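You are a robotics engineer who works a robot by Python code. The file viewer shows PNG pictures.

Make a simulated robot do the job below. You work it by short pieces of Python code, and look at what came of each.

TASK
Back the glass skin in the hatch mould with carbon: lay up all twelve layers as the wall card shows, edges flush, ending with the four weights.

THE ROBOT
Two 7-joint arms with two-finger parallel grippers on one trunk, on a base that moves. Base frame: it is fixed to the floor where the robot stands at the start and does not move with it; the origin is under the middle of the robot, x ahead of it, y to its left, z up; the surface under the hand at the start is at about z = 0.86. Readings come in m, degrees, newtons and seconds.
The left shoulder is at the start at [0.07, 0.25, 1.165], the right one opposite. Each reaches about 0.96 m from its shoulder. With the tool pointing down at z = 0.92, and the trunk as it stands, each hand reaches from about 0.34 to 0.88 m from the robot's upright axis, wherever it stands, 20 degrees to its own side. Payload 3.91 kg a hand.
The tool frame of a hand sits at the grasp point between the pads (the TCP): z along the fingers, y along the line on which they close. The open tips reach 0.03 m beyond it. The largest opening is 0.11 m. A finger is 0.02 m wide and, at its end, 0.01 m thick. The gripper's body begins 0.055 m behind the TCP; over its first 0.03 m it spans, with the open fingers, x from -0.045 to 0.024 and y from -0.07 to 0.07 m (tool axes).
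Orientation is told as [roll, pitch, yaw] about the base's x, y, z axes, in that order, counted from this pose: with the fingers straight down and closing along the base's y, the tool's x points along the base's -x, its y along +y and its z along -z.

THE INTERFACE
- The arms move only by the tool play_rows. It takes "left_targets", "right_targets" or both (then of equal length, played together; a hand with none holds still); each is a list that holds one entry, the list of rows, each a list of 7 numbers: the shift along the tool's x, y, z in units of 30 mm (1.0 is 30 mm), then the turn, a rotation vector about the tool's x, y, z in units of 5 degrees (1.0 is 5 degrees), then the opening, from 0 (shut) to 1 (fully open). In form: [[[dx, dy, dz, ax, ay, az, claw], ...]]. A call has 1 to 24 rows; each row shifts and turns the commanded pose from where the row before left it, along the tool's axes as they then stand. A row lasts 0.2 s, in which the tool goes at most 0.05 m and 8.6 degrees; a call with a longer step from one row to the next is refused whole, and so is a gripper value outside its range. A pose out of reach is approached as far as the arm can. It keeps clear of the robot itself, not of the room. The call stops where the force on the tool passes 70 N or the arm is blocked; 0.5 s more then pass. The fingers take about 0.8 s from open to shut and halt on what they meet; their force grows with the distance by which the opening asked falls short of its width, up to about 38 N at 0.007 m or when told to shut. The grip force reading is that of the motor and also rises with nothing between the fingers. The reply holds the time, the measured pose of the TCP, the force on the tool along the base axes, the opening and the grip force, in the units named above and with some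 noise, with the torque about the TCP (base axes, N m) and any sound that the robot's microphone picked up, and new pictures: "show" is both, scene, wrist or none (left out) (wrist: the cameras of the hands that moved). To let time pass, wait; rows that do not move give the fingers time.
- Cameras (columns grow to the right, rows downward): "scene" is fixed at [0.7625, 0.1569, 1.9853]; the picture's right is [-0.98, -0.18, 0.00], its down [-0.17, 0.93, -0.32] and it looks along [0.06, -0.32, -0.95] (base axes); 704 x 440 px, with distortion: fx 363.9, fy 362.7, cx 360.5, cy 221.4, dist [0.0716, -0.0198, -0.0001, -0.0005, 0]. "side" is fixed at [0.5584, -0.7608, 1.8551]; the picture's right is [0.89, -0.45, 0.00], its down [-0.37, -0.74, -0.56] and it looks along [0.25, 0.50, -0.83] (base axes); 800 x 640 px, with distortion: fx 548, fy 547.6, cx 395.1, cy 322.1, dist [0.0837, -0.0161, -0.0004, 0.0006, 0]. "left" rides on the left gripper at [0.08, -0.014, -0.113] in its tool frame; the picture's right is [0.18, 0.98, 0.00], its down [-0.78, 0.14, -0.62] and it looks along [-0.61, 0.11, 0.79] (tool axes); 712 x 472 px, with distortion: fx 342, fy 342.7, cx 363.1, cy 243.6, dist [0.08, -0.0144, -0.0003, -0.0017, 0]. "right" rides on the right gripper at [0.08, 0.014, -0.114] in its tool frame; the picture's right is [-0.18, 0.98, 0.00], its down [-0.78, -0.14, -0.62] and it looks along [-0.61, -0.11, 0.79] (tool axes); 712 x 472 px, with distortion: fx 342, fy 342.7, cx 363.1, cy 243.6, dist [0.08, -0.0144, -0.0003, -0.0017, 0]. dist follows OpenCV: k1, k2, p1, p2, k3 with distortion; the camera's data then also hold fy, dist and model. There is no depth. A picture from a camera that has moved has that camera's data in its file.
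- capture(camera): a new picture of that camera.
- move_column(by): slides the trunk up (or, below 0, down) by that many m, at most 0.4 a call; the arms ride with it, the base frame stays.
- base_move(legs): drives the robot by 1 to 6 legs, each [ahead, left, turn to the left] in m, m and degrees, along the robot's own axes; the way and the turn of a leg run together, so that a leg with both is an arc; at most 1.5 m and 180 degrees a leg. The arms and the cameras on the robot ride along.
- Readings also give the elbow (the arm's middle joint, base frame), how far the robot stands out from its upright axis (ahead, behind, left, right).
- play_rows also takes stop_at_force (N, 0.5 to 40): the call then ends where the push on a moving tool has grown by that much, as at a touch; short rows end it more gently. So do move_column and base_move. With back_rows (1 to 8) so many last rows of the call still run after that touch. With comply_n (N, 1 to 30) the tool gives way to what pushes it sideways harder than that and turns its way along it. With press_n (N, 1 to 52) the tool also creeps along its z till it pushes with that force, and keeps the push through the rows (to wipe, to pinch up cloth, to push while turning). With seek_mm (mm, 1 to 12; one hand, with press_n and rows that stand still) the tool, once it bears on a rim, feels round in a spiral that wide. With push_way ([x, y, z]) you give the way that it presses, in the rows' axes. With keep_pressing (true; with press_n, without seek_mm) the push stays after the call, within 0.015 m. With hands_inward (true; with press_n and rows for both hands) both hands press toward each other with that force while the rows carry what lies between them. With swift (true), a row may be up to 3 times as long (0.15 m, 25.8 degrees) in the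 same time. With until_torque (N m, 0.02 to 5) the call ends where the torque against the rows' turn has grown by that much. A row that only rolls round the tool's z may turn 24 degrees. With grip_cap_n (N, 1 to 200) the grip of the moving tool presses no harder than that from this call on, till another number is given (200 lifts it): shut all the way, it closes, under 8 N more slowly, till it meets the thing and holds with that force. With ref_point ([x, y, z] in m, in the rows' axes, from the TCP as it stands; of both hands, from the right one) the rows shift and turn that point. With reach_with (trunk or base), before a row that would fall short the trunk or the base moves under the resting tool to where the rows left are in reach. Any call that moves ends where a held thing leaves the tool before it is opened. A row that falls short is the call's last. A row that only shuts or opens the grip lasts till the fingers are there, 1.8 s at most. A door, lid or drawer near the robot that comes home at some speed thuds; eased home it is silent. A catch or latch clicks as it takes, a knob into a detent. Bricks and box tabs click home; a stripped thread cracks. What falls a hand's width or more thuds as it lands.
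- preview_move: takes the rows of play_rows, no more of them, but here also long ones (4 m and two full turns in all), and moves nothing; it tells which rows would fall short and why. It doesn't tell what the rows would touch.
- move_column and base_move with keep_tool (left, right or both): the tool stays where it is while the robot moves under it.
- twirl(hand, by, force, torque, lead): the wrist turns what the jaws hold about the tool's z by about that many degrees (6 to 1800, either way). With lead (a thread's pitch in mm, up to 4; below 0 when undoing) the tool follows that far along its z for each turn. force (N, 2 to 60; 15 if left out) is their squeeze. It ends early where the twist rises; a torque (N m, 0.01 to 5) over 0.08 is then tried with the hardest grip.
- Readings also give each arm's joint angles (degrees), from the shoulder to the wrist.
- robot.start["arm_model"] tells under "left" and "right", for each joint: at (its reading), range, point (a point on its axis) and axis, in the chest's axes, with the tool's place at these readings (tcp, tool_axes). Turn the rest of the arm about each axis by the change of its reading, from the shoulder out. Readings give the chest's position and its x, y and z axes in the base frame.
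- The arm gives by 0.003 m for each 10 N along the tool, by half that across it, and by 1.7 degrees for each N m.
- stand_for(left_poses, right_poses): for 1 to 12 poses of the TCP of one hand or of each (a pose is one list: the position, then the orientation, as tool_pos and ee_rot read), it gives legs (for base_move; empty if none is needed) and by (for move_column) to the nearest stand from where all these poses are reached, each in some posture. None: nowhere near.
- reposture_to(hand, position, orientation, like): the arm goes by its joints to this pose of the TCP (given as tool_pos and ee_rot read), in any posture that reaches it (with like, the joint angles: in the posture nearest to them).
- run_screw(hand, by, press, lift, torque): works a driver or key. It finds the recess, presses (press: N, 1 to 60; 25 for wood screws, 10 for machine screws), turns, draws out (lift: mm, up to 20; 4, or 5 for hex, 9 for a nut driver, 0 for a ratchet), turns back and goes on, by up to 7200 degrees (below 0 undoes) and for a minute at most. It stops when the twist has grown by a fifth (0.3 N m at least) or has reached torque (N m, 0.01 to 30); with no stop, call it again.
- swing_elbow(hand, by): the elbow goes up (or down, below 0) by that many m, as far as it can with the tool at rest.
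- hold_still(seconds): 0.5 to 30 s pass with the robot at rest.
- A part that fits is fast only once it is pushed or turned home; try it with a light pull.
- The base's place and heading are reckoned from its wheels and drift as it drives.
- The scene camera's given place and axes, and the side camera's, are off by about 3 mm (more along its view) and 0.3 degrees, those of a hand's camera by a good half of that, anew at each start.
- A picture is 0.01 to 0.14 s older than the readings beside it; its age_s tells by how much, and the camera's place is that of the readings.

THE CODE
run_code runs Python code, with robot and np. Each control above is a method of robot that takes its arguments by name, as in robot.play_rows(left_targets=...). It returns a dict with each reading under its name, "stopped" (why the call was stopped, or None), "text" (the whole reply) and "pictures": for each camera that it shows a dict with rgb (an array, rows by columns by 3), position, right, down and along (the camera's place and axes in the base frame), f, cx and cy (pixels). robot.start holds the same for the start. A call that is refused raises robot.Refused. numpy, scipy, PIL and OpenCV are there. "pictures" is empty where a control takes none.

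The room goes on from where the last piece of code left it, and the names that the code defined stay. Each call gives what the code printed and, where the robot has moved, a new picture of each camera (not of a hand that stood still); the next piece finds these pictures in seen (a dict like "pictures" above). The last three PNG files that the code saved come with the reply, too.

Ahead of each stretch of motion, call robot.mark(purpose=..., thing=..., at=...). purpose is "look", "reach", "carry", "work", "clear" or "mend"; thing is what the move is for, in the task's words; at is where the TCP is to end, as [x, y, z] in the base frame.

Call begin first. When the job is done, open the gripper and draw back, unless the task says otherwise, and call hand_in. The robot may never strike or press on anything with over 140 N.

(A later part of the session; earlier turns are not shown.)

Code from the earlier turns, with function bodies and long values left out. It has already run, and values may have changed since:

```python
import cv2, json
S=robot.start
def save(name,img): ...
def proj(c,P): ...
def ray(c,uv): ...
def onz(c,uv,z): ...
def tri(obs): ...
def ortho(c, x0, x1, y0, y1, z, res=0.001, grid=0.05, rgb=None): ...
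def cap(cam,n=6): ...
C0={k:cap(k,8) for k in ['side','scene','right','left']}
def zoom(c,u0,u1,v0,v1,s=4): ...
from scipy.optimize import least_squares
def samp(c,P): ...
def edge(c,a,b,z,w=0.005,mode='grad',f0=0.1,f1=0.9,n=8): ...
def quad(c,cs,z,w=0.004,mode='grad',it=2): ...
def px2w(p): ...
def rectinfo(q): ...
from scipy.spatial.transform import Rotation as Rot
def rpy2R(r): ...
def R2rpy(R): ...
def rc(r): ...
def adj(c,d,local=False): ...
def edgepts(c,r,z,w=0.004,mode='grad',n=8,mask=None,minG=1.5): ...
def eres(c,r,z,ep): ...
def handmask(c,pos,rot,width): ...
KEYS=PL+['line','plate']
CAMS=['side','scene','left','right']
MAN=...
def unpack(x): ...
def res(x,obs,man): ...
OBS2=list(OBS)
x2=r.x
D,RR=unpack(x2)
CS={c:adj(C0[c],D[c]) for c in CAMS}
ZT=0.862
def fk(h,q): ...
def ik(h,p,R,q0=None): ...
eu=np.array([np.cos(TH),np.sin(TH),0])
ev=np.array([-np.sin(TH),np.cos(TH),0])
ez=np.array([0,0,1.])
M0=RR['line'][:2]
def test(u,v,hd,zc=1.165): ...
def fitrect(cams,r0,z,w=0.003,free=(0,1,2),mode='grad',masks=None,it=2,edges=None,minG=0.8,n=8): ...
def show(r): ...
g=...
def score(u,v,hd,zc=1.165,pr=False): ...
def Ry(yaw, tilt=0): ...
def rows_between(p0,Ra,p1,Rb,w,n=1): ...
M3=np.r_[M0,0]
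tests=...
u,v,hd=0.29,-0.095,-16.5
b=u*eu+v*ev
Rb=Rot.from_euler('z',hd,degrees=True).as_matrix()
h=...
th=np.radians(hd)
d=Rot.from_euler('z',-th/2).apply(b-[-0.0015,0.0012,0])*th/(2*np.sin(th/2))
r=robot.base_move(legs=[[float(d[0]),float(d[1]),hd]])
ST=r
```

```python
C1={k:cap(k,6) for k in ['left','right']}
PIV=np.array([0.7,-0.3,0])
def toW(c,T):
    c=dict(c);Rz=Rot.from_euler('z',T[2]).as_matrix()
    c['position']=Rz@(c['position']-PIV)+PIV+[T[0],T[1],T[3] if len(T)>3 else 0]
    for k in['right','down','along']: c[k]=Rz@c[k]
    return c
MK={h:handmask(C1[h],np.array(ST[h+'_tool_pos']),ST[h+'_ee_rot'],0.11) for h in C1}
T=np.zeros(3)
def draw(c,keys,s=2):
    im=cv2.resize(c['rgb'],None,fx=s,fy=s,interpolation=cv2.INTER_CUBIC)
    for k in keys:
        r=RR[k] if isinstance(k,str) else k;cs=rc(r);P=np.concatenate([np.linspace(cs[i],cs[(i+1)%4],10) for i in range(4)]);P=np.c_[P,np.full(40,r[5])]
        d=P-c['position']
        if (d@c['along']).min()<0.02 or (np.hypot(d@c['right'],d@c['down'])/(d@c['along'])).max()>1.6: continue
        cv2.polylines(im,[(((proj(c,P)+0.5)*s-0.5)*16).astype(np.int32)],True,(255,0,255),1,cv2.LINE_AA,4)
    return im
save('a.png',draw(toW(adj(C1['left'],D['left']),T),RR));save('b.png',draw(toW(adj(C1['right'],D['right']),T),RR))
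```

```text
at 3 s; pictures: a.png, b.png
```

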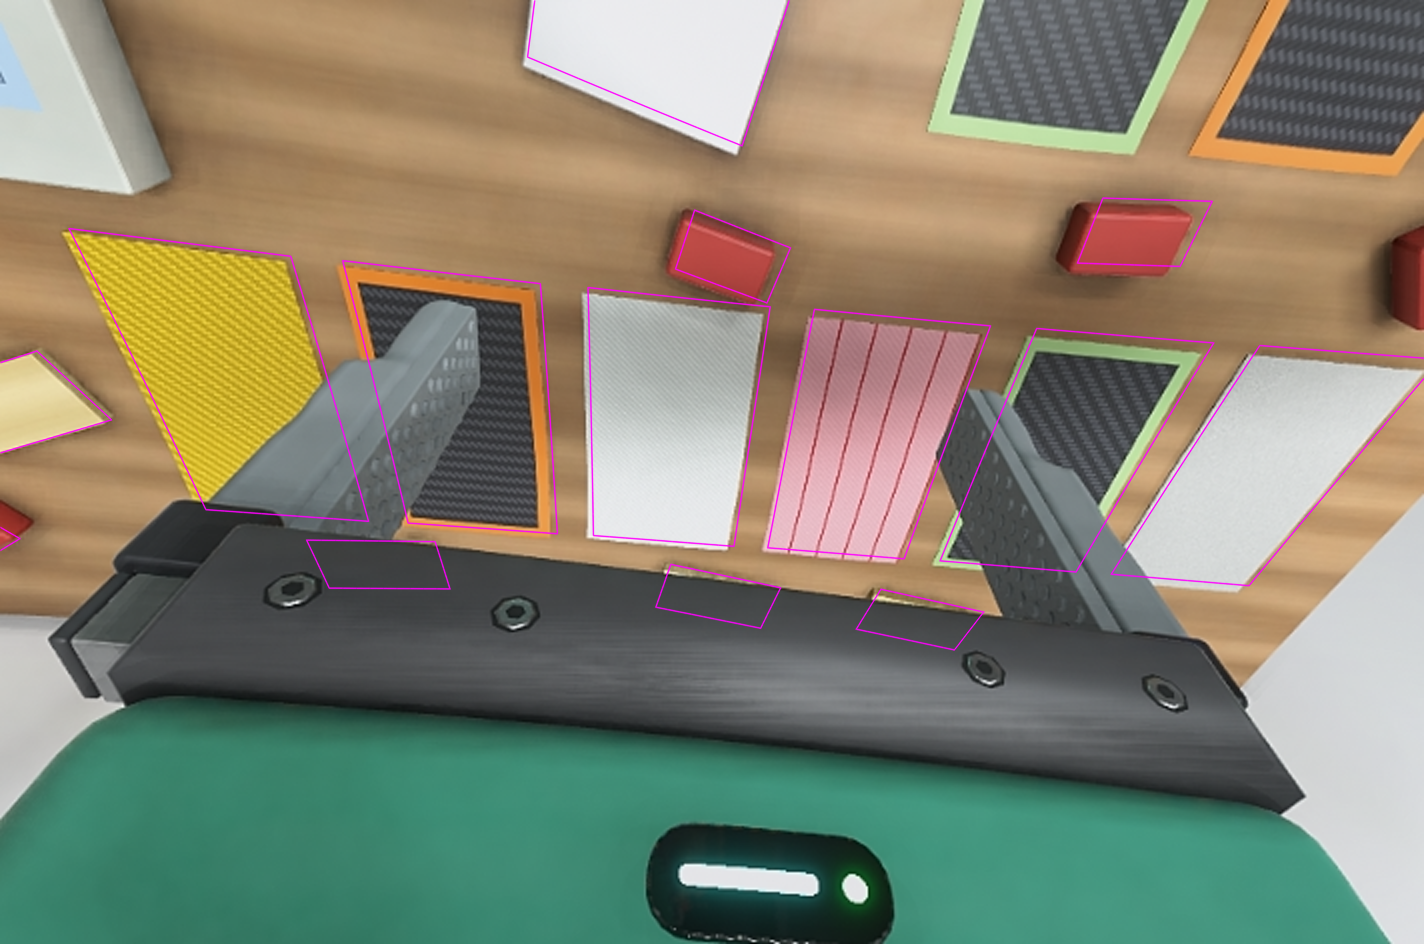

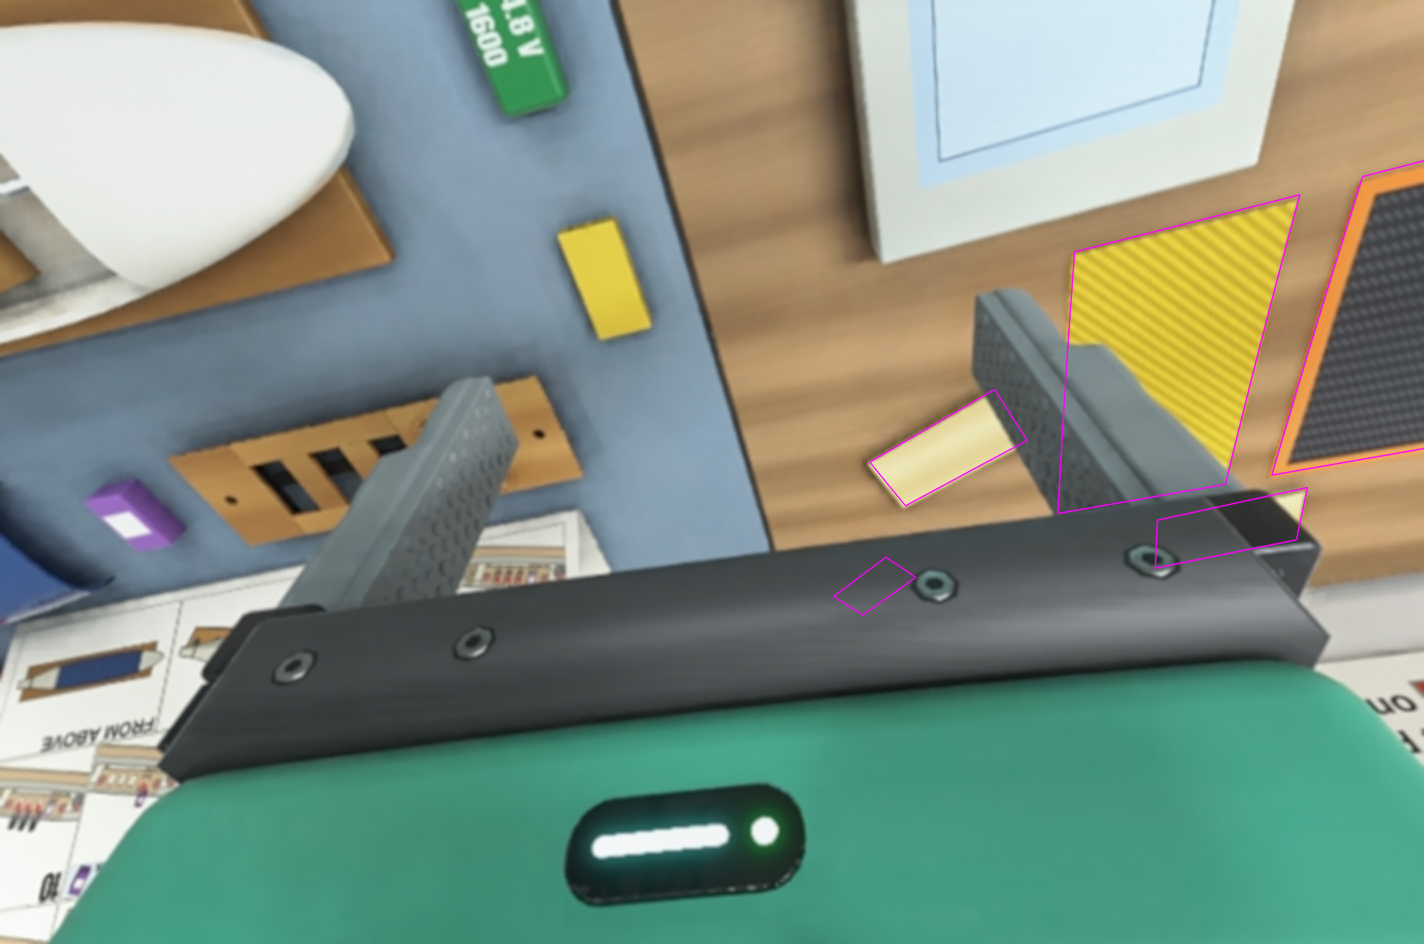

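```python
def cap(cam,n=6):
    cs=[robot.capture(camera=cam)['pictures'][cam] for i in range(n)]
    c=dict(cs[-1]);c['rgb']=np.clip(np.mean([a['rgb'] for a in cs],0)+0.5,0,255).astype(np.uint8)
    for k in['position','right','down','along']: c[k]=np.mean([a[k] for a in cs],0)
    return c
C1={k:cap(k,8) for k in ['left','right']}
VIEWS=[]
def getobs(c,h,mask,keys,w):
    cw=toW(adj(c,D[h]),T)
    return [(k,edgepts(cw,RR[k],RR[k][5],w,'line' if k=='line' else 'grad',mask=mask,minG=1.0)) for k in keys]
def res2(x):
    xx=x[:len(x2)];Dd,Rr=unpack(xx);Tt=x[len(x2):len(x2)+3];o=[res(xx,OBS2,MAN)]
    for j,(h,c,obs) in enumerate(VIEWS):
        dj=x[len(x2)+3+6*j:len(x2)+9+6*j];cw=toW(adj(c,Dd[h]+dj),Tt)
        for k,ep in obs:
            if len(ep): o.append(eres(cw,Rr[k],Rr[k][5],ep)/0.0004)
        o.append(dj/np.array([.0005]*3+[.001]*3))
    return np.concatenate(o)
XB=np.r_[x2,T]
def ba():
    global XB,D,T
    XB=np.r_[XB,np.zeros(len(x2)+3+6*len(VIEWS)-len(XB))]
    r=least_squares(res2,XB,loss='soft_l1',x_scale=0.001,max_nfev=30);XB=r.x
    D,Rr=unpack(XB[:len(x2)]);RR.update(Rr);T=XB[len(x2):len(x2)+3]
    print('T',np.round(T[:2]*1000,1),round(np.degrees(T[2]),2),np.round(XB[24:29],4),np.median(np.abs(r.fun)))
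    for c in CAMS: print(c,np.round(D[c][:3]*1000,1),np.round(np.degrees(D[c][3:]),2))
for w in (0.006,0.0025):
    VIEWS=[('left',C1['left'],getobs(C1['left'],'left',MK['left'],['yellow','white','pink','grey','plate']+([] if w>0.005 else ['greenA','greenB','orangeB','orangeA']),w)),('right',C1['right'],getobs(C1['right'],'right',MK['right'],['yellow','line']+([] if w>0.005 else ['orangeB']),w))]
    ba()
for k in KEYS: print(k,show(RR[k]))
CS={c:adj(C0[c],D[c]) for c in CAMS}
save('a.png',draw(toW(adj(C1['left'],D['left']),T),RR))
```

```text
T [-2.5  1.3] 0.39 [0.8629 0.8914 0.8687 0.1802 0.0996] 0.39873166081295874
side [ 1.6 -0.1  2.9] [-0.3  -0.02  0.23]
scene [1.8 5.7 6.4] [-0.07 -0.22 -0.05]
left [-0.  -0.4  0.1] [ 0.03 -0.25  0.28]
right [-0.3  1.3 -2.6] [-0.01 -0.01 -0.02]
T [-2.6  1.3] 0.41 [0.8628 0.8914 0.8686 0.1801 0.0995] 0.39983386297270596
side [ 1.7 -0.1  3. ] [-0.31 -0.03  0.22]
scene [1.8 5.6 6.5] [-0.07 -0.21 -0.06]
left [-0.1 -0.4 -0. ] [ 0.05 -0.23  0.25]
right [-0.2  1.3 -2.7] [-0.01 -0.03 -0.01]
grey c=(1.0092,0.1473) ang=-12.1 L=0.1801 W=0.0995 z=0.8628
greenB c=(0.9835,0.0250) ang=-12.2 L=0.1801 W=0.0995 z=0.8628
pink c=(0.9577,-0.0977) ang=-12.3 L=0.1801 W=0.0995 z=0.8628
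white c=(0.9324,-0.2192) ang=-12.1 L=0.1801 W=0.0995 z=0.8628
orangeB c=(0.9070,-0.3411) ang=-12.1 L=0.1801 W=0.0995 z=0.8628
yellow c=(0.8817,-0.4634) ang=-12.3 L=0.1801 W=0.0995 z=0.8628
blue c=(0.7488,0.2420) ang=-12.2 L=0.1801 W=0.0995 z=0.8628
orangeA c=(0.7233,0.1208) ang=-12.4 L=0.1801 W=0.0995 z=0.8628
greenA c=(0.6979,-0.0016) ang=-12.2 L=0.1801 W=0.0995 z=0.8628
line c=(0.6208,-0.4787) ang=-11.8 L=0.1813 W=0.1014 z=0.8914
plate c=(0.6710,-0.1652) ang=-25.7 L=0.1792 W=0.0989 z=0.8686
at 3 s; pictures: a.png
```

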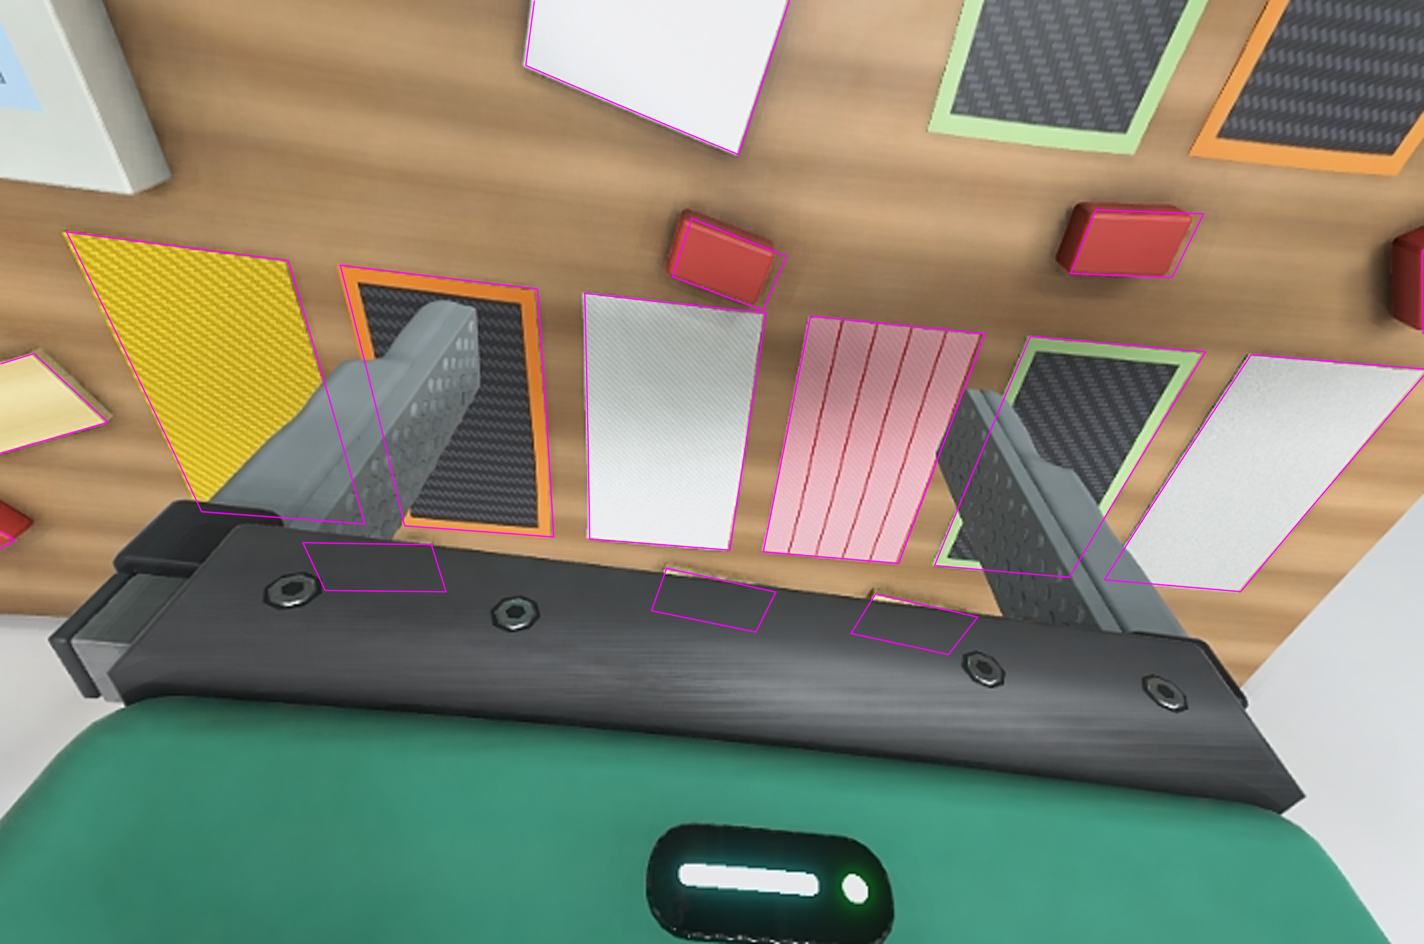

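```python
from scipy.interpolate import PchipInterpolator
from scipy.spatial.transform import Slerp
def RzT(): return Rot.from_euler('z',T[2]).as_matrix()
def W2B(p): return RzT().T@(np.asarray(p,float)-PIV-[T[0],T[1],0])+PIV
def B2W(p): return RzT()@(np.asarray(p,float)-PIV)+PIV+[T[0],T[1],0]
def pose(h): return B2W(ST[h+'_tool_pos']),RzT()@rpy2R(ST[h+'_ee_rot'])
def UVp(u,v,z): return u*eu+v*ev+z*ez
def uvz(p): p=np.asarray(p,float);return np.round([p[:2]@eu[:2],p[:2]@ev[:2],p[2] if len(p)>2 else 0],4)
GW={'left':1.0,'right':1.0}
def curve(h,wps,rad=0.04):
    p0,Ra=pose(h);P=np.array([p0]+[w[0] for w in wps]);Rs=[Ra]+[w[1] for w in wps];G=[GW[h]]+[w[2]/0.11 for w in wps]
    d=[max(np.linalg.norm(P[i+1]-P[i]),np.linalg.norm(Rot.from_matrix(Rs[i].T@Rs[i+1]).as_rotvec())*0.05/np.radians(8.6),1e-4) for i in range(len(P)-1)]
    s=np.r_[0,np.cumsum(d)];N=600;ss=np.linspace(0,s[-1],N)
    Q=np.c_[np.array([np.interp(ss,s,P[:,k]) for k in range(3)]).T,Slerp(s,Rot.from_matrix(Rs))(ss).as_quat(),np.interp(ss,s,G)]
    for i in range(1,N):
        if Q[i,3:7]@Q[i-1,3:7]<0: Q[i,3:7]*=-1
    out=Q.copy();k0=int(rad/s[-1]*N)
    for i in range(N):
        k=min(k0,i,N-1-i);out[i]=Q[i-k:i+k+1].mean(0)
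    Rr=Rot.from_quat(out[:,3:7]);ds=np.maximum(np.linalg.norm(np.diff(out[:,:3],axis=0),axis=1),(Rr[:-1].inv()*Rr[1:]).magnitude()*0.05/np.radians(8.6))
    return out,np.r_[0,np.cumsum(ds+1e-9)]
def prof(n,ramp=2.0):
    t=np.arange(n)+0.5;v=np.minimum(1,np.minimum(t,n-t)/ramp+0.1);return np.cumsum(v)/v.sum()
def mkrows(h,cv_,n,ramp=2.0):
    out,s=cv_;f=prof(n,ramp)*s[-1];Q=np.array([np.interp(f,s,out[:,k]) for k in range(8)]).T
    p,R=pose(h);rows=[]
    for q in Q:
        Rn=Rot.from_quat(q[3:7]).as_matrix()
        rows.append([*map(float,R.T@(q[:3]-p)/0.03),*map(float,np.degrees(Rot.from_matrix(R.T@Rn).as_rotvec())/5),float(np.clip(q[7],0,1))]);p,R=q[:3],Rn
    return rows
def rep(r,hs):
    if r['stopped']: print('STOPPED',r['stopped'])
    for h in hs:
        p,R=pose(h);print(h,'t',r['time_s'],'uvz',uvz(p),'rpy',np.round(R2rpy(R),1),'F',r[h+'_ft_force'],'w',r[h+'_width'],'g',r[h+'_grasp_force'],'q',np.round(r[h+'_joint angles']).astype(int))
    ex=[l for l in r['text'].split('\n') if not l.startswith(('left_','right_','time_s','trunk travel','robot x','stands out','chest '))]
    if ex: print(ex)
def play(rows,**kw):
    global ST
    r=robot.play_rows(**{h+'_targets':[rw] for h,rw in rows.items()},**kw);ST=r
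    for h in rows: GW[h]=rows[h][-1][6]
    rep(r,rows);return r
def plan(step=0.045,rad=0.04,ramp=2.0,**hw):
    cv_={h:curve(h,w,rad) for h,w in hw.items()};L=max(c[1][-1] for c in cv_.values())
    n=1
    while np.diff(np.r_[0,prof(n,ramp)]).max()*L>step: n+=1
    return {h:mkrows(h,c,n,ramp) for h,c in cv_.items()}
def go(step=0.045,rad=0.04,ramp=2.0,kw={},check=True,**hw):
    rows=plan(step,rad,ramp,**hw);n=len(next(iter(rows.values())))
    if check and n<=24:
        t=robot.preview_move(**{h+'_targets':[rw] for h,rw in rows.items()})['text']
        if 'every row is in reach' not in t: raise RuntimeError(t)
    for i in range(0,n,24):
        r=play({h:rw[i:i+24] for h,rw in rows.items()},**kw)
        if r['stopped']: break
    return r
def mark(pu,th,p): robot.mark(purpose=pu,thing=th,at=[round(float(a),4) for a in W2B(p)])
def handcam(h,n=4): return toW(adj(cap(h,n),D[h]),T)
def fixcam(k,n=4): return adj(cap(k,n),D[k])
print('bow',tri([(toW(adj(C1['right'],D['right']),T),(176,60)),(CS['scene'],(466,88))]))
YAW=-12.2
PARKR=(UVp(0.58,-0.61,1.07),Ry(-5),0.045)
p=np.r_[RR['greenA'][:2],0.905]
mark('reach','carbon ply with green edge',p)
r=go(left=[(p+[0,0,0.06],Ry(YAW),0.045),(p,Ry(YAW),0.045)],right=[PARKR])
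```

```text
bow (array([ 0.57077189, -0.74761053,  0.91536115]), [array([ -4.2, -13.8]), array([-2.1, -1.4])])
left t 6.1 uvz [0.6802 0.1481 0.9054] rpy [  0.1   0.1 -12.2] F [0.3, 0.1, -0.4] w 0.0449 g 0.1 q [  73   68  -86  141 -103   88 -104]
right t 6.1 uvz [ 0.5773 -0.6085  1.0739] rpy [ 0.   0.  -4.8] F [0.2, -0.7, -0.1] w 0.0449 g 0.0 q [  78  108  -62  132  104 -100   15]
["left joints allow a turn about the tool's z of: [70.0, -280.0]", "right joints allow a turn about the tool's z of: [160.0, -190.0]"]
at 6 s; pictures: scene, right, left, side
```

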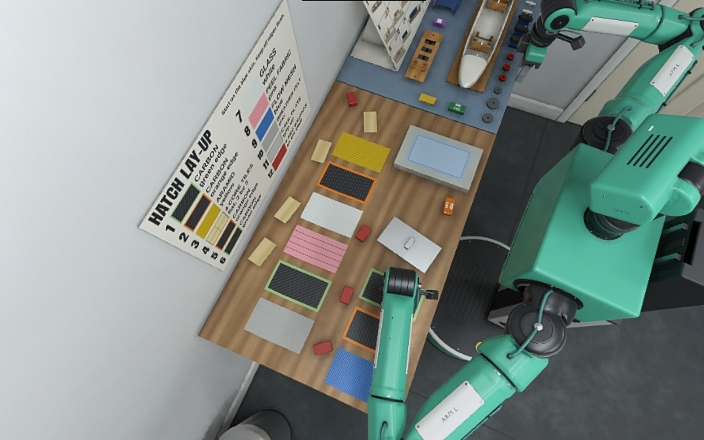

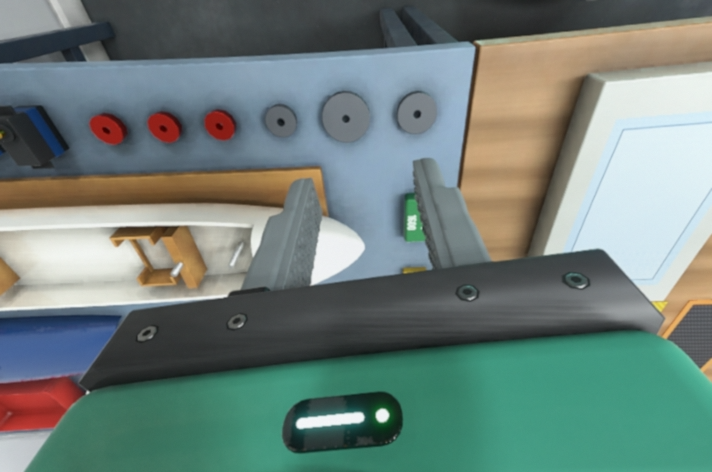

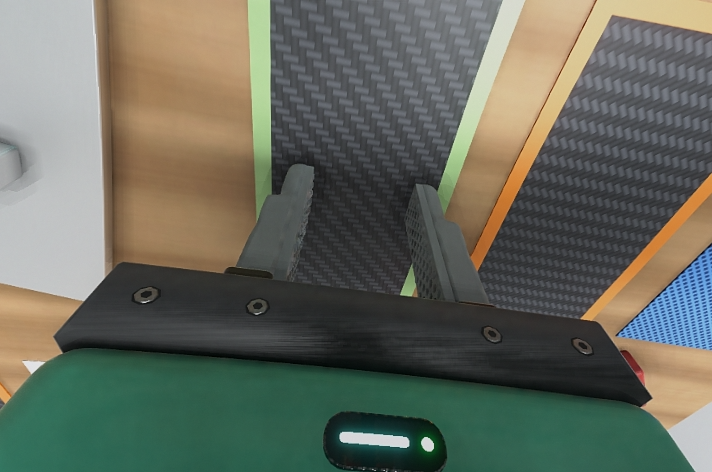

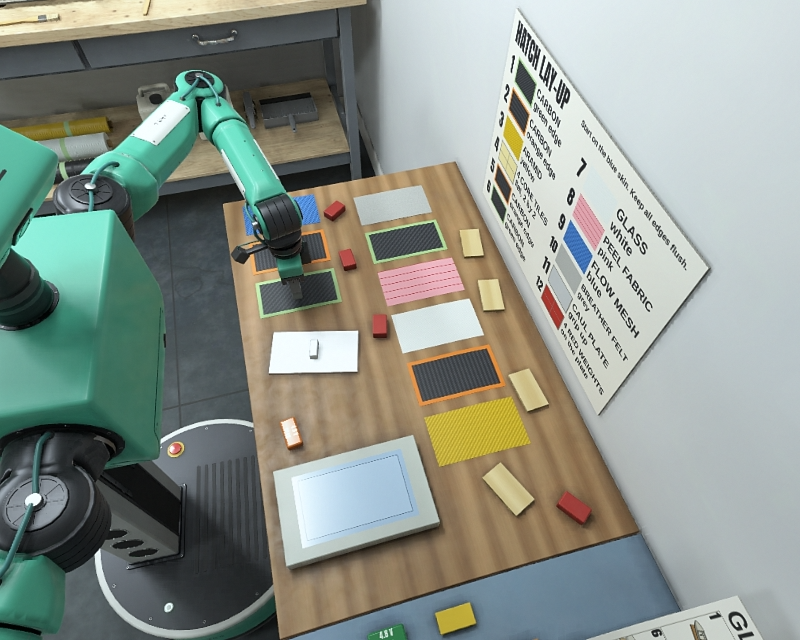

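```python
c=handcam('left',6);m=handmask(cap('left',1),np.array(ST['left_tool_pos']),ST['left_ee_rot'],0.045)
for k in ['greenA','orangeA']:
    r,e,n=fitrect([c],RR[k],RR[k][5],0.004,free=(0,1,2),masks=[m]);print(k,show(r),e,n,uvz(r[:2]),uvz(RR[k][:2]))
r,e,n=fitrect([c],RR['greenA'],RR[k][5],0.004,free=(1,2,5),masks=[m]);print(show(r),e,n)
print(ST['text'])
save('a.png',draw(c,['orangeA','blue','greenA']))
```

```text
greenA c=(0.6010,0.0185) ang=-12.4 L=0.1801 W=0.0995 z=0.8628 0.1822215282100562 [8] [0.5835 0.1451 0.    ] [0.6824 0.1459 0.    ]
Traceback (most recent call last):
  File "code14", line 4, in <module>
    r,e,n=fitrect([c],RR[k],RR[k][5],0.004,free=(0,1,2),masks=[m]);print(k,show(r),e,n,uvz(r[:2]),uvz(RR[k][:2]))
          ~~~~~~~^^^^^^^^^^^^^^^^^^^^^^^^^^^^^^^^^^^^^^^^^^^^^^^^^
  File "code8", line 9, in fitrect
    s=least_squares(f,r[free],loss='soft_l1',x_scale=0.001);r[free]=s.x;w=min(w,0.003)
  File "code8", line 8, in f
    rr=r.copy();rr[free]=x;return np.concatenate([eres(c,rr,rr[5],e) for c,e in zip(cams,eps) if len(e)])/0.0005
                                  ~~~~~~~~~~~~~~^^^^^^^^^^^^^^^^^^^^^^^^^^^^^^^^^^^^^^^^^^^^^^^^^^^^^^^^^
ValueError: need at least one array to concatenate
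at 6 s; pictures: none, as the robot has not moved
```

```python
def handmask(c,pos,rot,width):
    R=rpy2R(rot);m=np.zeros(c['rgb'].shape[:2],np.uint8)
    boxes=[((-0.011,0.011),(s*width/2-0.001*s,s*(width/2+0.011)),(-0.0,0.031)) for s in(1,-1)]+[((-0.012,0.012),(s*width/2-0.001*s,s*(width/2+0.016)),(-0.055,0.006)) for s in(1,-1)]
    for bx in boxes:
        P=np.array([[x,y,z] for x in bx[0] for y in bx[1] for z in bx[2]])@R.T+pos
        cv2.fillConvexPoly(m,cv2.convexHull(proj(c,P).astype(np.int32)),1)
    left=(c['position']-pos)@R[:,1]<0
    poly=[(0,400),(50,335),(118,257),(603,316),(655,400),(712,460),(712,472),(0,472)] if left else [(0,472),(78,385),(128,306),(602,246),(668,320),(712,350),(712,472)]
    cv2.fillPoly(m,[np.array(poly,np.int32)],1)
    return m>0
def hview(h,n=4):
    c0=cap(h,n);m=handmask(c0,np.array(ST[h+'_tool_pos']),ST[h+'_ee_rot'],ST[h+'_width']);c=toW(adj(c0,D[h]),T);c['mask']=m;c['raw']=c0;return c
def fitrect(cams,r0,z,w=0.003,free=(0,1,2),mode='grad',it=2,edges=None,minG=0.8,n=8):
    r=np.r_[r0[:5],z].astype(float);free=list(free);rp=r.copy()
    for _ in range(it):
        eps=[edgepts(c,r,r[5],w,mode,mask=c.get('mask'),minG=minG,n=n) for i,c in enumerate(cams)]
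        if edges is not None: eps=[e[np.isin(e[:,0],edges[i])] for i,e in enumerate(eps)]
        def f(x):
            rr=r.copy();rr[free]=x;return np.concatenate([eres(c,rr,rr[5],e)/0.0005 for c,e in zip(cams,eps) if len(e)]+[((rr-rp)/[.01,.01,.1,.01,.01,.01])[free]])
        s=least_squares(f,r[free],loss='soft_l1',x_scale=0.001);r[free]=s.x;w=min(w,0.003)
    return r,round(np.median(np.abs(s.fun))*0.5,2),[np.bincount(e[:,0].astype(int),minlength=4).tolist() for e in eps]
def draw(c,keys,s=2):
    im=cv2.resize(c['rgb'],None,fx=s,fy=s,interpolation=cv2.INTER_CUBIC)
    for k in keys:
        r=RR[k] if isinstance(k,str) else k;cs=rc(r);P=np.concatenate([np.linspace(cs[i],cs[(i+1)%4],30) for i in range(4)]);P=np.c_[P,np.full(120,r[5])]
        d=P-c['position'];ok=((d@c['along'])>0.02)&(np.hypot(d@c['right'],d@c['down'])<1.5*(d@c['along']));uv=(((proj(c,P)+0.5)*s-0.5)*16)
        for i in range(119):
            if ok[i] and ok[i+1]: cv2.line(im,tuple(map(int,uv[i])),tuple(map(int,uv[i+1])),(255,0,255),1,cv2.LINE_AA,4)
    return im
c=hview('left',6)
for k in ['greenA','orangeA']:
    r,e,n=fitrect([c],RR[k],RR[k][5],0.004);print(k,show(r),e,n,uvz(r[:2]),uvz(RR[k][:2]))
print(ST['text'])
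save('a.png',draw(c,['orangeA','blue','greenA','plate']))
```

```text
greenA c=(0.6976,-0.0028) ang=-12.4 L=0.1801 W=0.0995 z=0.8628 0.1 [[0, 3, 0, 3]] [0.6824 0.1447 0.    ] [0.6824 0.1459 0.    ]
orangeA c=(0.7232,0.1205) ang=-11.6 L=0.1801 W=0.0995 z=0.8628 0.17 [[0, 5, 0, 3]] [0.6814 0.2706 0.    ] [0.6814 0.2709 0.    ]
time_s: 6.1
left_tool_pos: [0.7009, -0.0003, 0.9054]
left_ee_rot: [0.1, 0.1, -12.6]
left_ft_force: [0.3, 0.1, -0.4]
left_wrist_torque: [0.0, 0.0, 0.0]
left_width: 0.0449
left_grasp_force: 0.1
left_joint angles: [73.2, 68.3, -85.9, 140.6, -102.8, 87.6, -104.0]
left_elbow: [0.6706, 0.3688, 1.1178]
right_tool_pos: [0.4353, -0.7162, 1.0739]
right_ee_rot: [0.0, 0.0, -5.2]
right_ft_force: [0.2, -0.7, -0.1]
right_wrist_torque: [-0.01, -0.01, 0.02]
right_width: 0.0449
right_grasp_force: 0.0
right_joint angles: [78.3, 107.7, -61.9, 131.8, 104.1, -100.0, 15.3]
right_elbow: [0.0747, -0.759, 1.1966]
left joints allow a turn about the tool's z of: [70.0, -280.0]
right joints allow a turn about the tool's z of: [160.0, -190.0]
trunk travel left (down, up): [-0.6, 0.34]
robot x, y, heading: [0.2792, -0.1604, -16.1]
stands out: [0.411, 0.29, 0.68, 0.713]
chest position: [0.2819, -0.1585, 1.1638]
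chest axes: [[0.9604, -0.2785, -0.0017], [0.2785, 0.9604, 0.0004], [0.0015, -0.0009, 1.0]]
at 6 s; pictures: a.png
```

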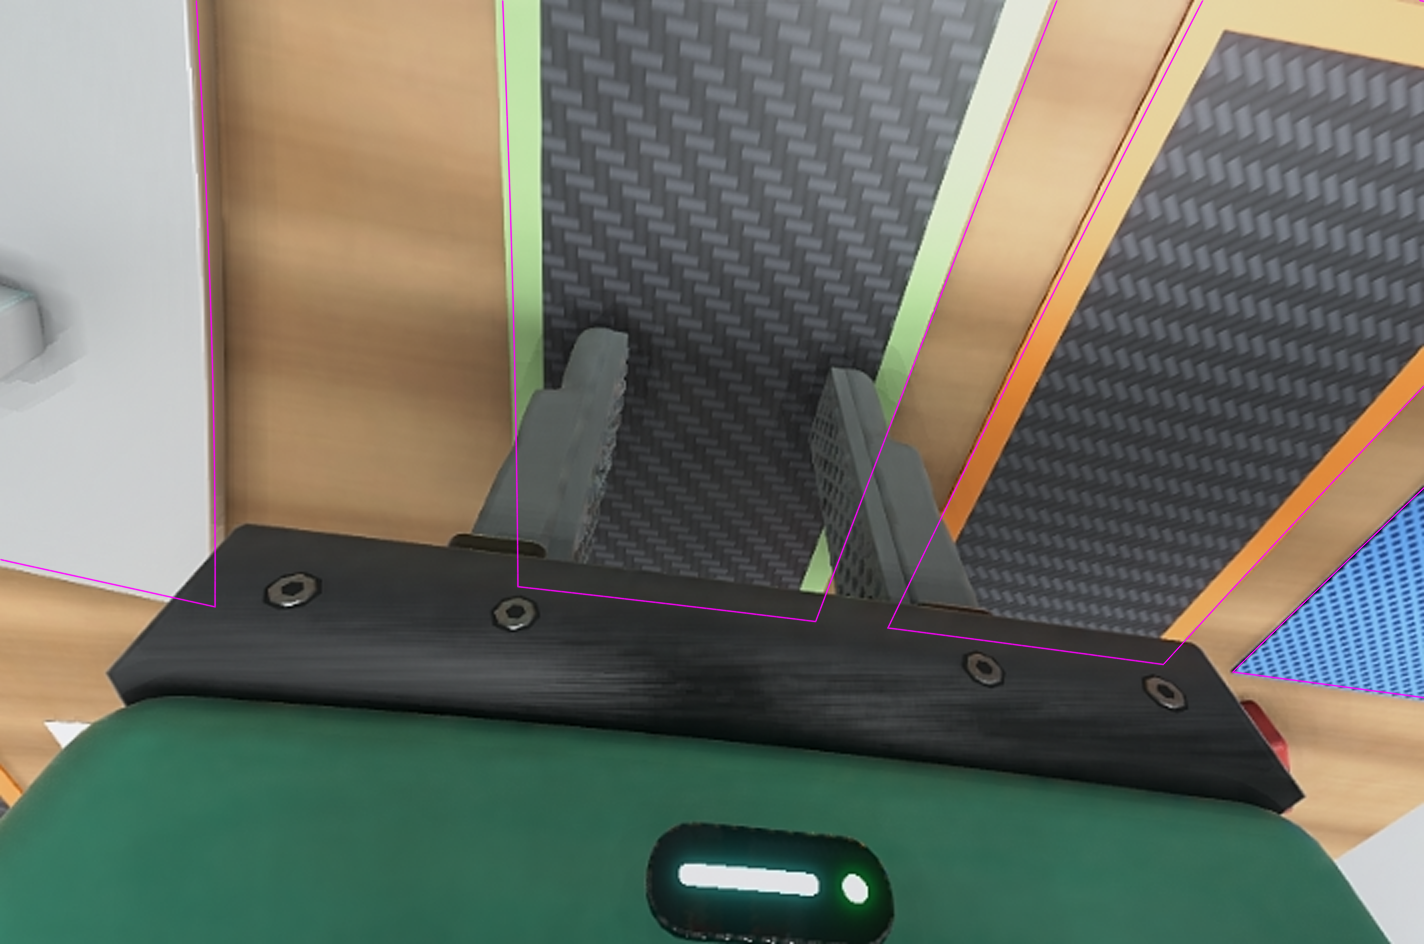

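```python
def down(h,p,R,w,f=4,dz=0.004):
    p0,_=pose(h);n=max(2,int(np.ceil((p0[2]-p[2])/dz)))
    mid=np.r_[p[:2],p0[2]-0.45*(p0[2]-p[2])]
    rows=mkrows(h,curve(h,[(mid,R,w),(p,R,w)],0.003),n,0.5)
    return play({h:rows},stop_at_force=f)
p=UVp(0.6824,0.1450,0.885)
mark('reach','carbon ply with green edge',UVp(0.6824,0.1450,0.893))
r=down('left',p,Ry(YAW),0.045)
cA=hview('left',2)
if r['stopped']:
    mark('work','carbon ply with green edge',pose('left')[0])
    w0=0.045/0.11
    r=play({'left':[[0,0,0,0,0,0,w0]]*2+[[0,0,0,0,0,0,w] for w in (0.3,0.2,0.1,0,0,0)]},press_n=6)
save('a.png',cA['rgb'])
```

```text
STOPPED stopped in row 6 (left hand): the force on the tool changed by as much as was asked; the commanded pose now lies on the row's line, as far along as the tool got
left t 7.8 uvz [0.6842 0.1451 0.8922] rpy [ -0.3   0.1 -12.3] F [-0.6, -0.4, 0.3] w 0.0449 g 0.0 q [  72   68  -87  140 -105   86 -104]
["left joints allow a turn about the tool's z of: [70.0, -280.0]", "stopped in row 6 (left hand): the force on the tool changed by as much as was asked; the commanded pose now lies on the row's line, as far along as the tool got"]
left t 15.1 uvz [0.6837 0.1452 0.8932] rpy [  0.   -0.2 -12.2] F [1.3, 0.6, 6.2] w 0.0027 g 14.2 q [  71   67  -86  140 -106   86 -104]
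["left joints allow a turn about the tool's z of: [70.0, -280.0]"]
at 15 s; pictures: scene, left, side, a.png
```

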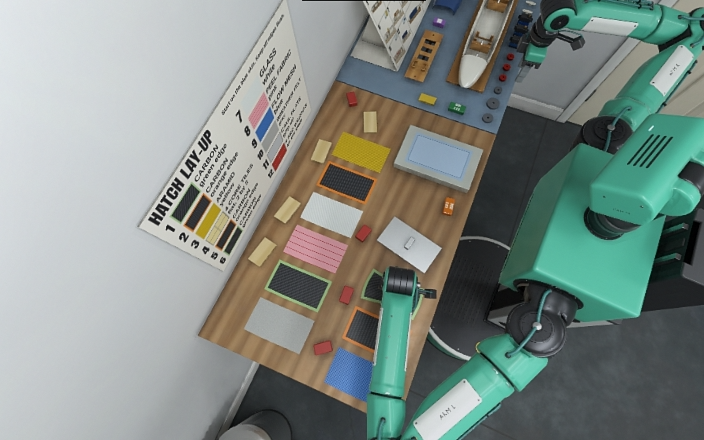

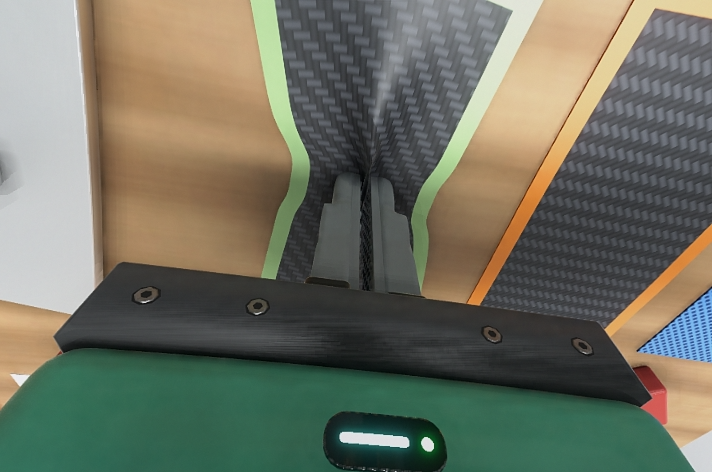

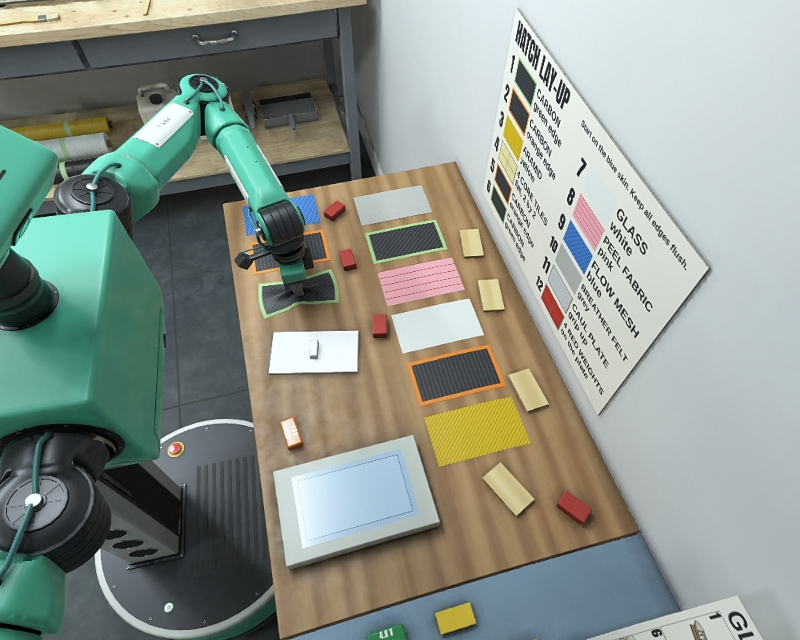

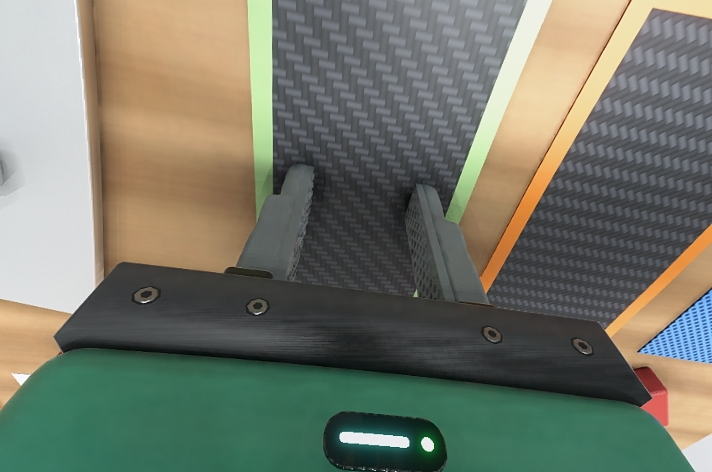

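```python
p,_=pose('left')
mark('carry','carbon ply with green edge',np.r_[M0,0.925])
r=go(step=0.015,left=[(p+[0,0,0.05],Ry(YAW),0)])
c=fixcam('side');save('a.png',zoom(c,230,370,220,340,8))
```

```text
left t 16.6 uvz [0.6844 0.1456 0.9402] rpy [  0.   -0.1 -12.2] F [0.4, 0.0, -0.5] w 0.0027 g 13.9 q [  76   68  -82  141  -97   91 -104]
["left joints allow a turn about the tool's z of: [60.0, -270.0]"]
at 17 s; pictures: scene, left, side, a.png
```

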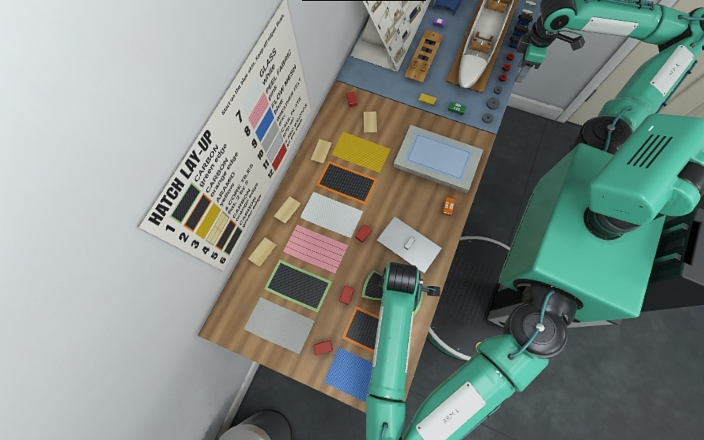

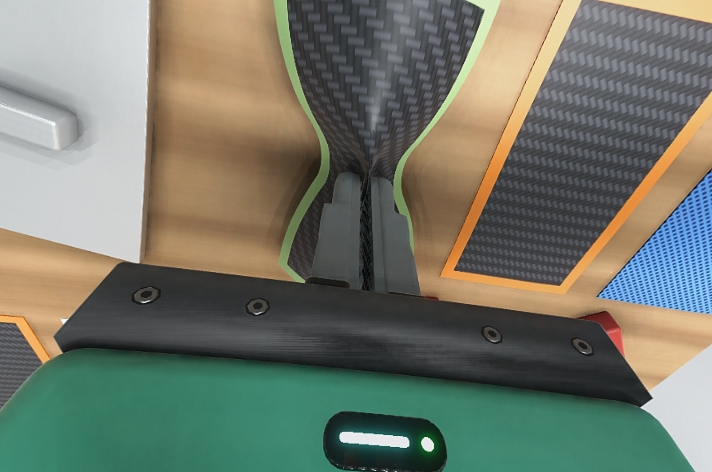

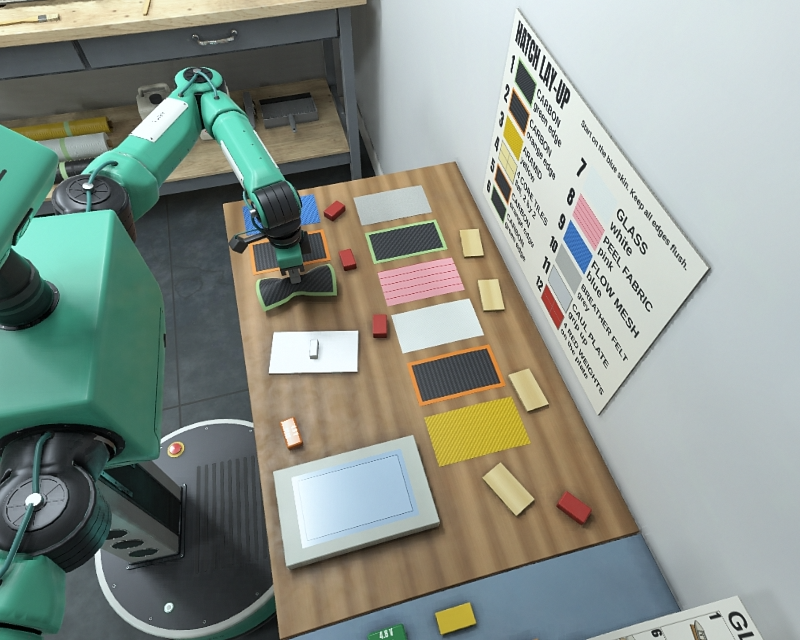

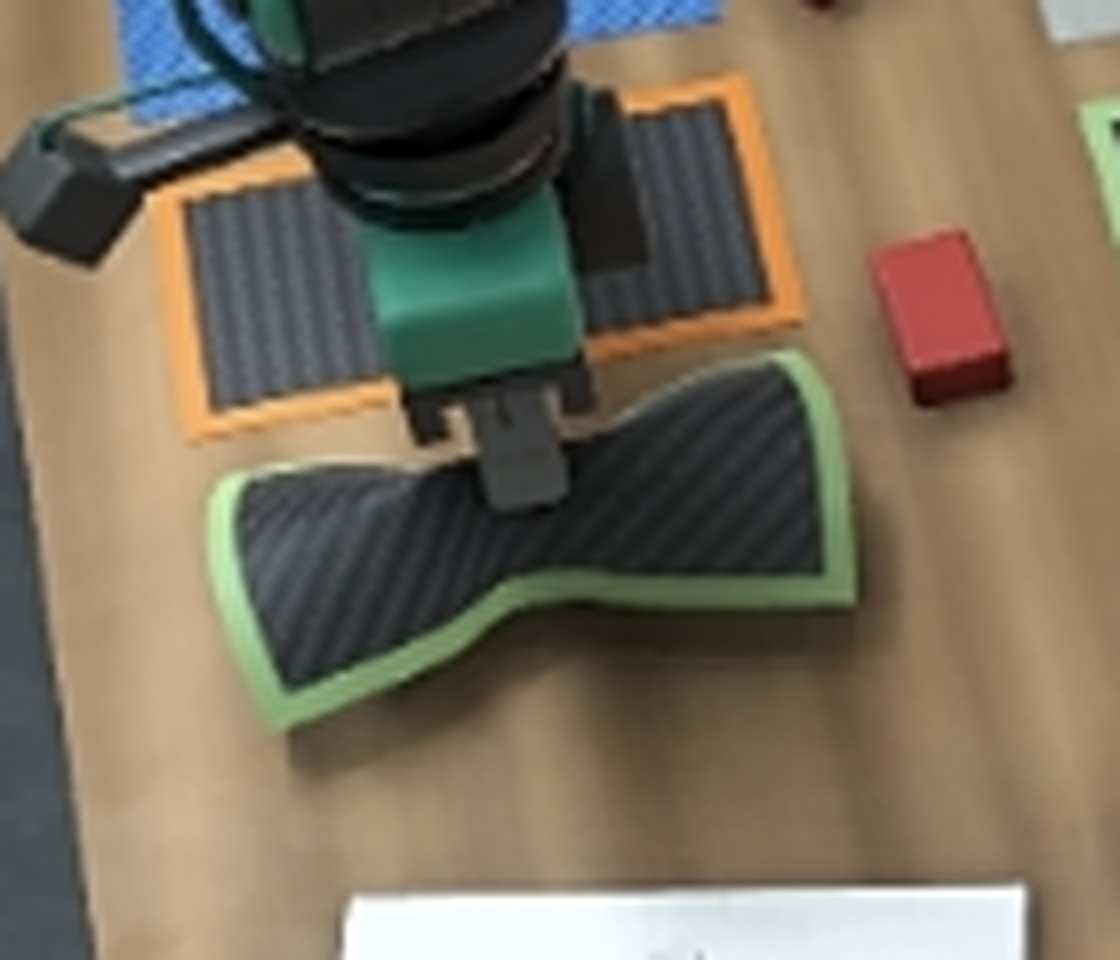

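```python
MY=np.degrees(RR['line'][2]);M0=RR['line'][:2].copy();print(uvz(M0),MY)
p,_=pose('left');tgt=np.r_[M0,0]+0.0013*eu
r=go(step=0.04,left=[(np.r_[p[:2],1.0]-0.03*ev,Ry(YAW),0),(tgt+[0,0,1.005]+0.03*ev,Ry(MY),0),(tgt+[0,0,0.97],Ry(MY),0)])
c=fixcam('side');save('a.png',zoom(c,260,460,400,590,5))
```

```text
[ 0.708  -0.3367  0.    ] -11.84190433087551
left t 20.8 uvz [ 0.7067 -0.3379  0.9705] rpy [ -0.1   0.1 -11.9] F [-0.2, 1.2, 0.6] w 0.0027 g 14.5 q [ 86 -11 -87  89 -94  94 -76]
["left joints allow a turn about the tool's z of: [90.0, -250.0]"]
at 21 s; pictures: scene, left, side, a.png
```

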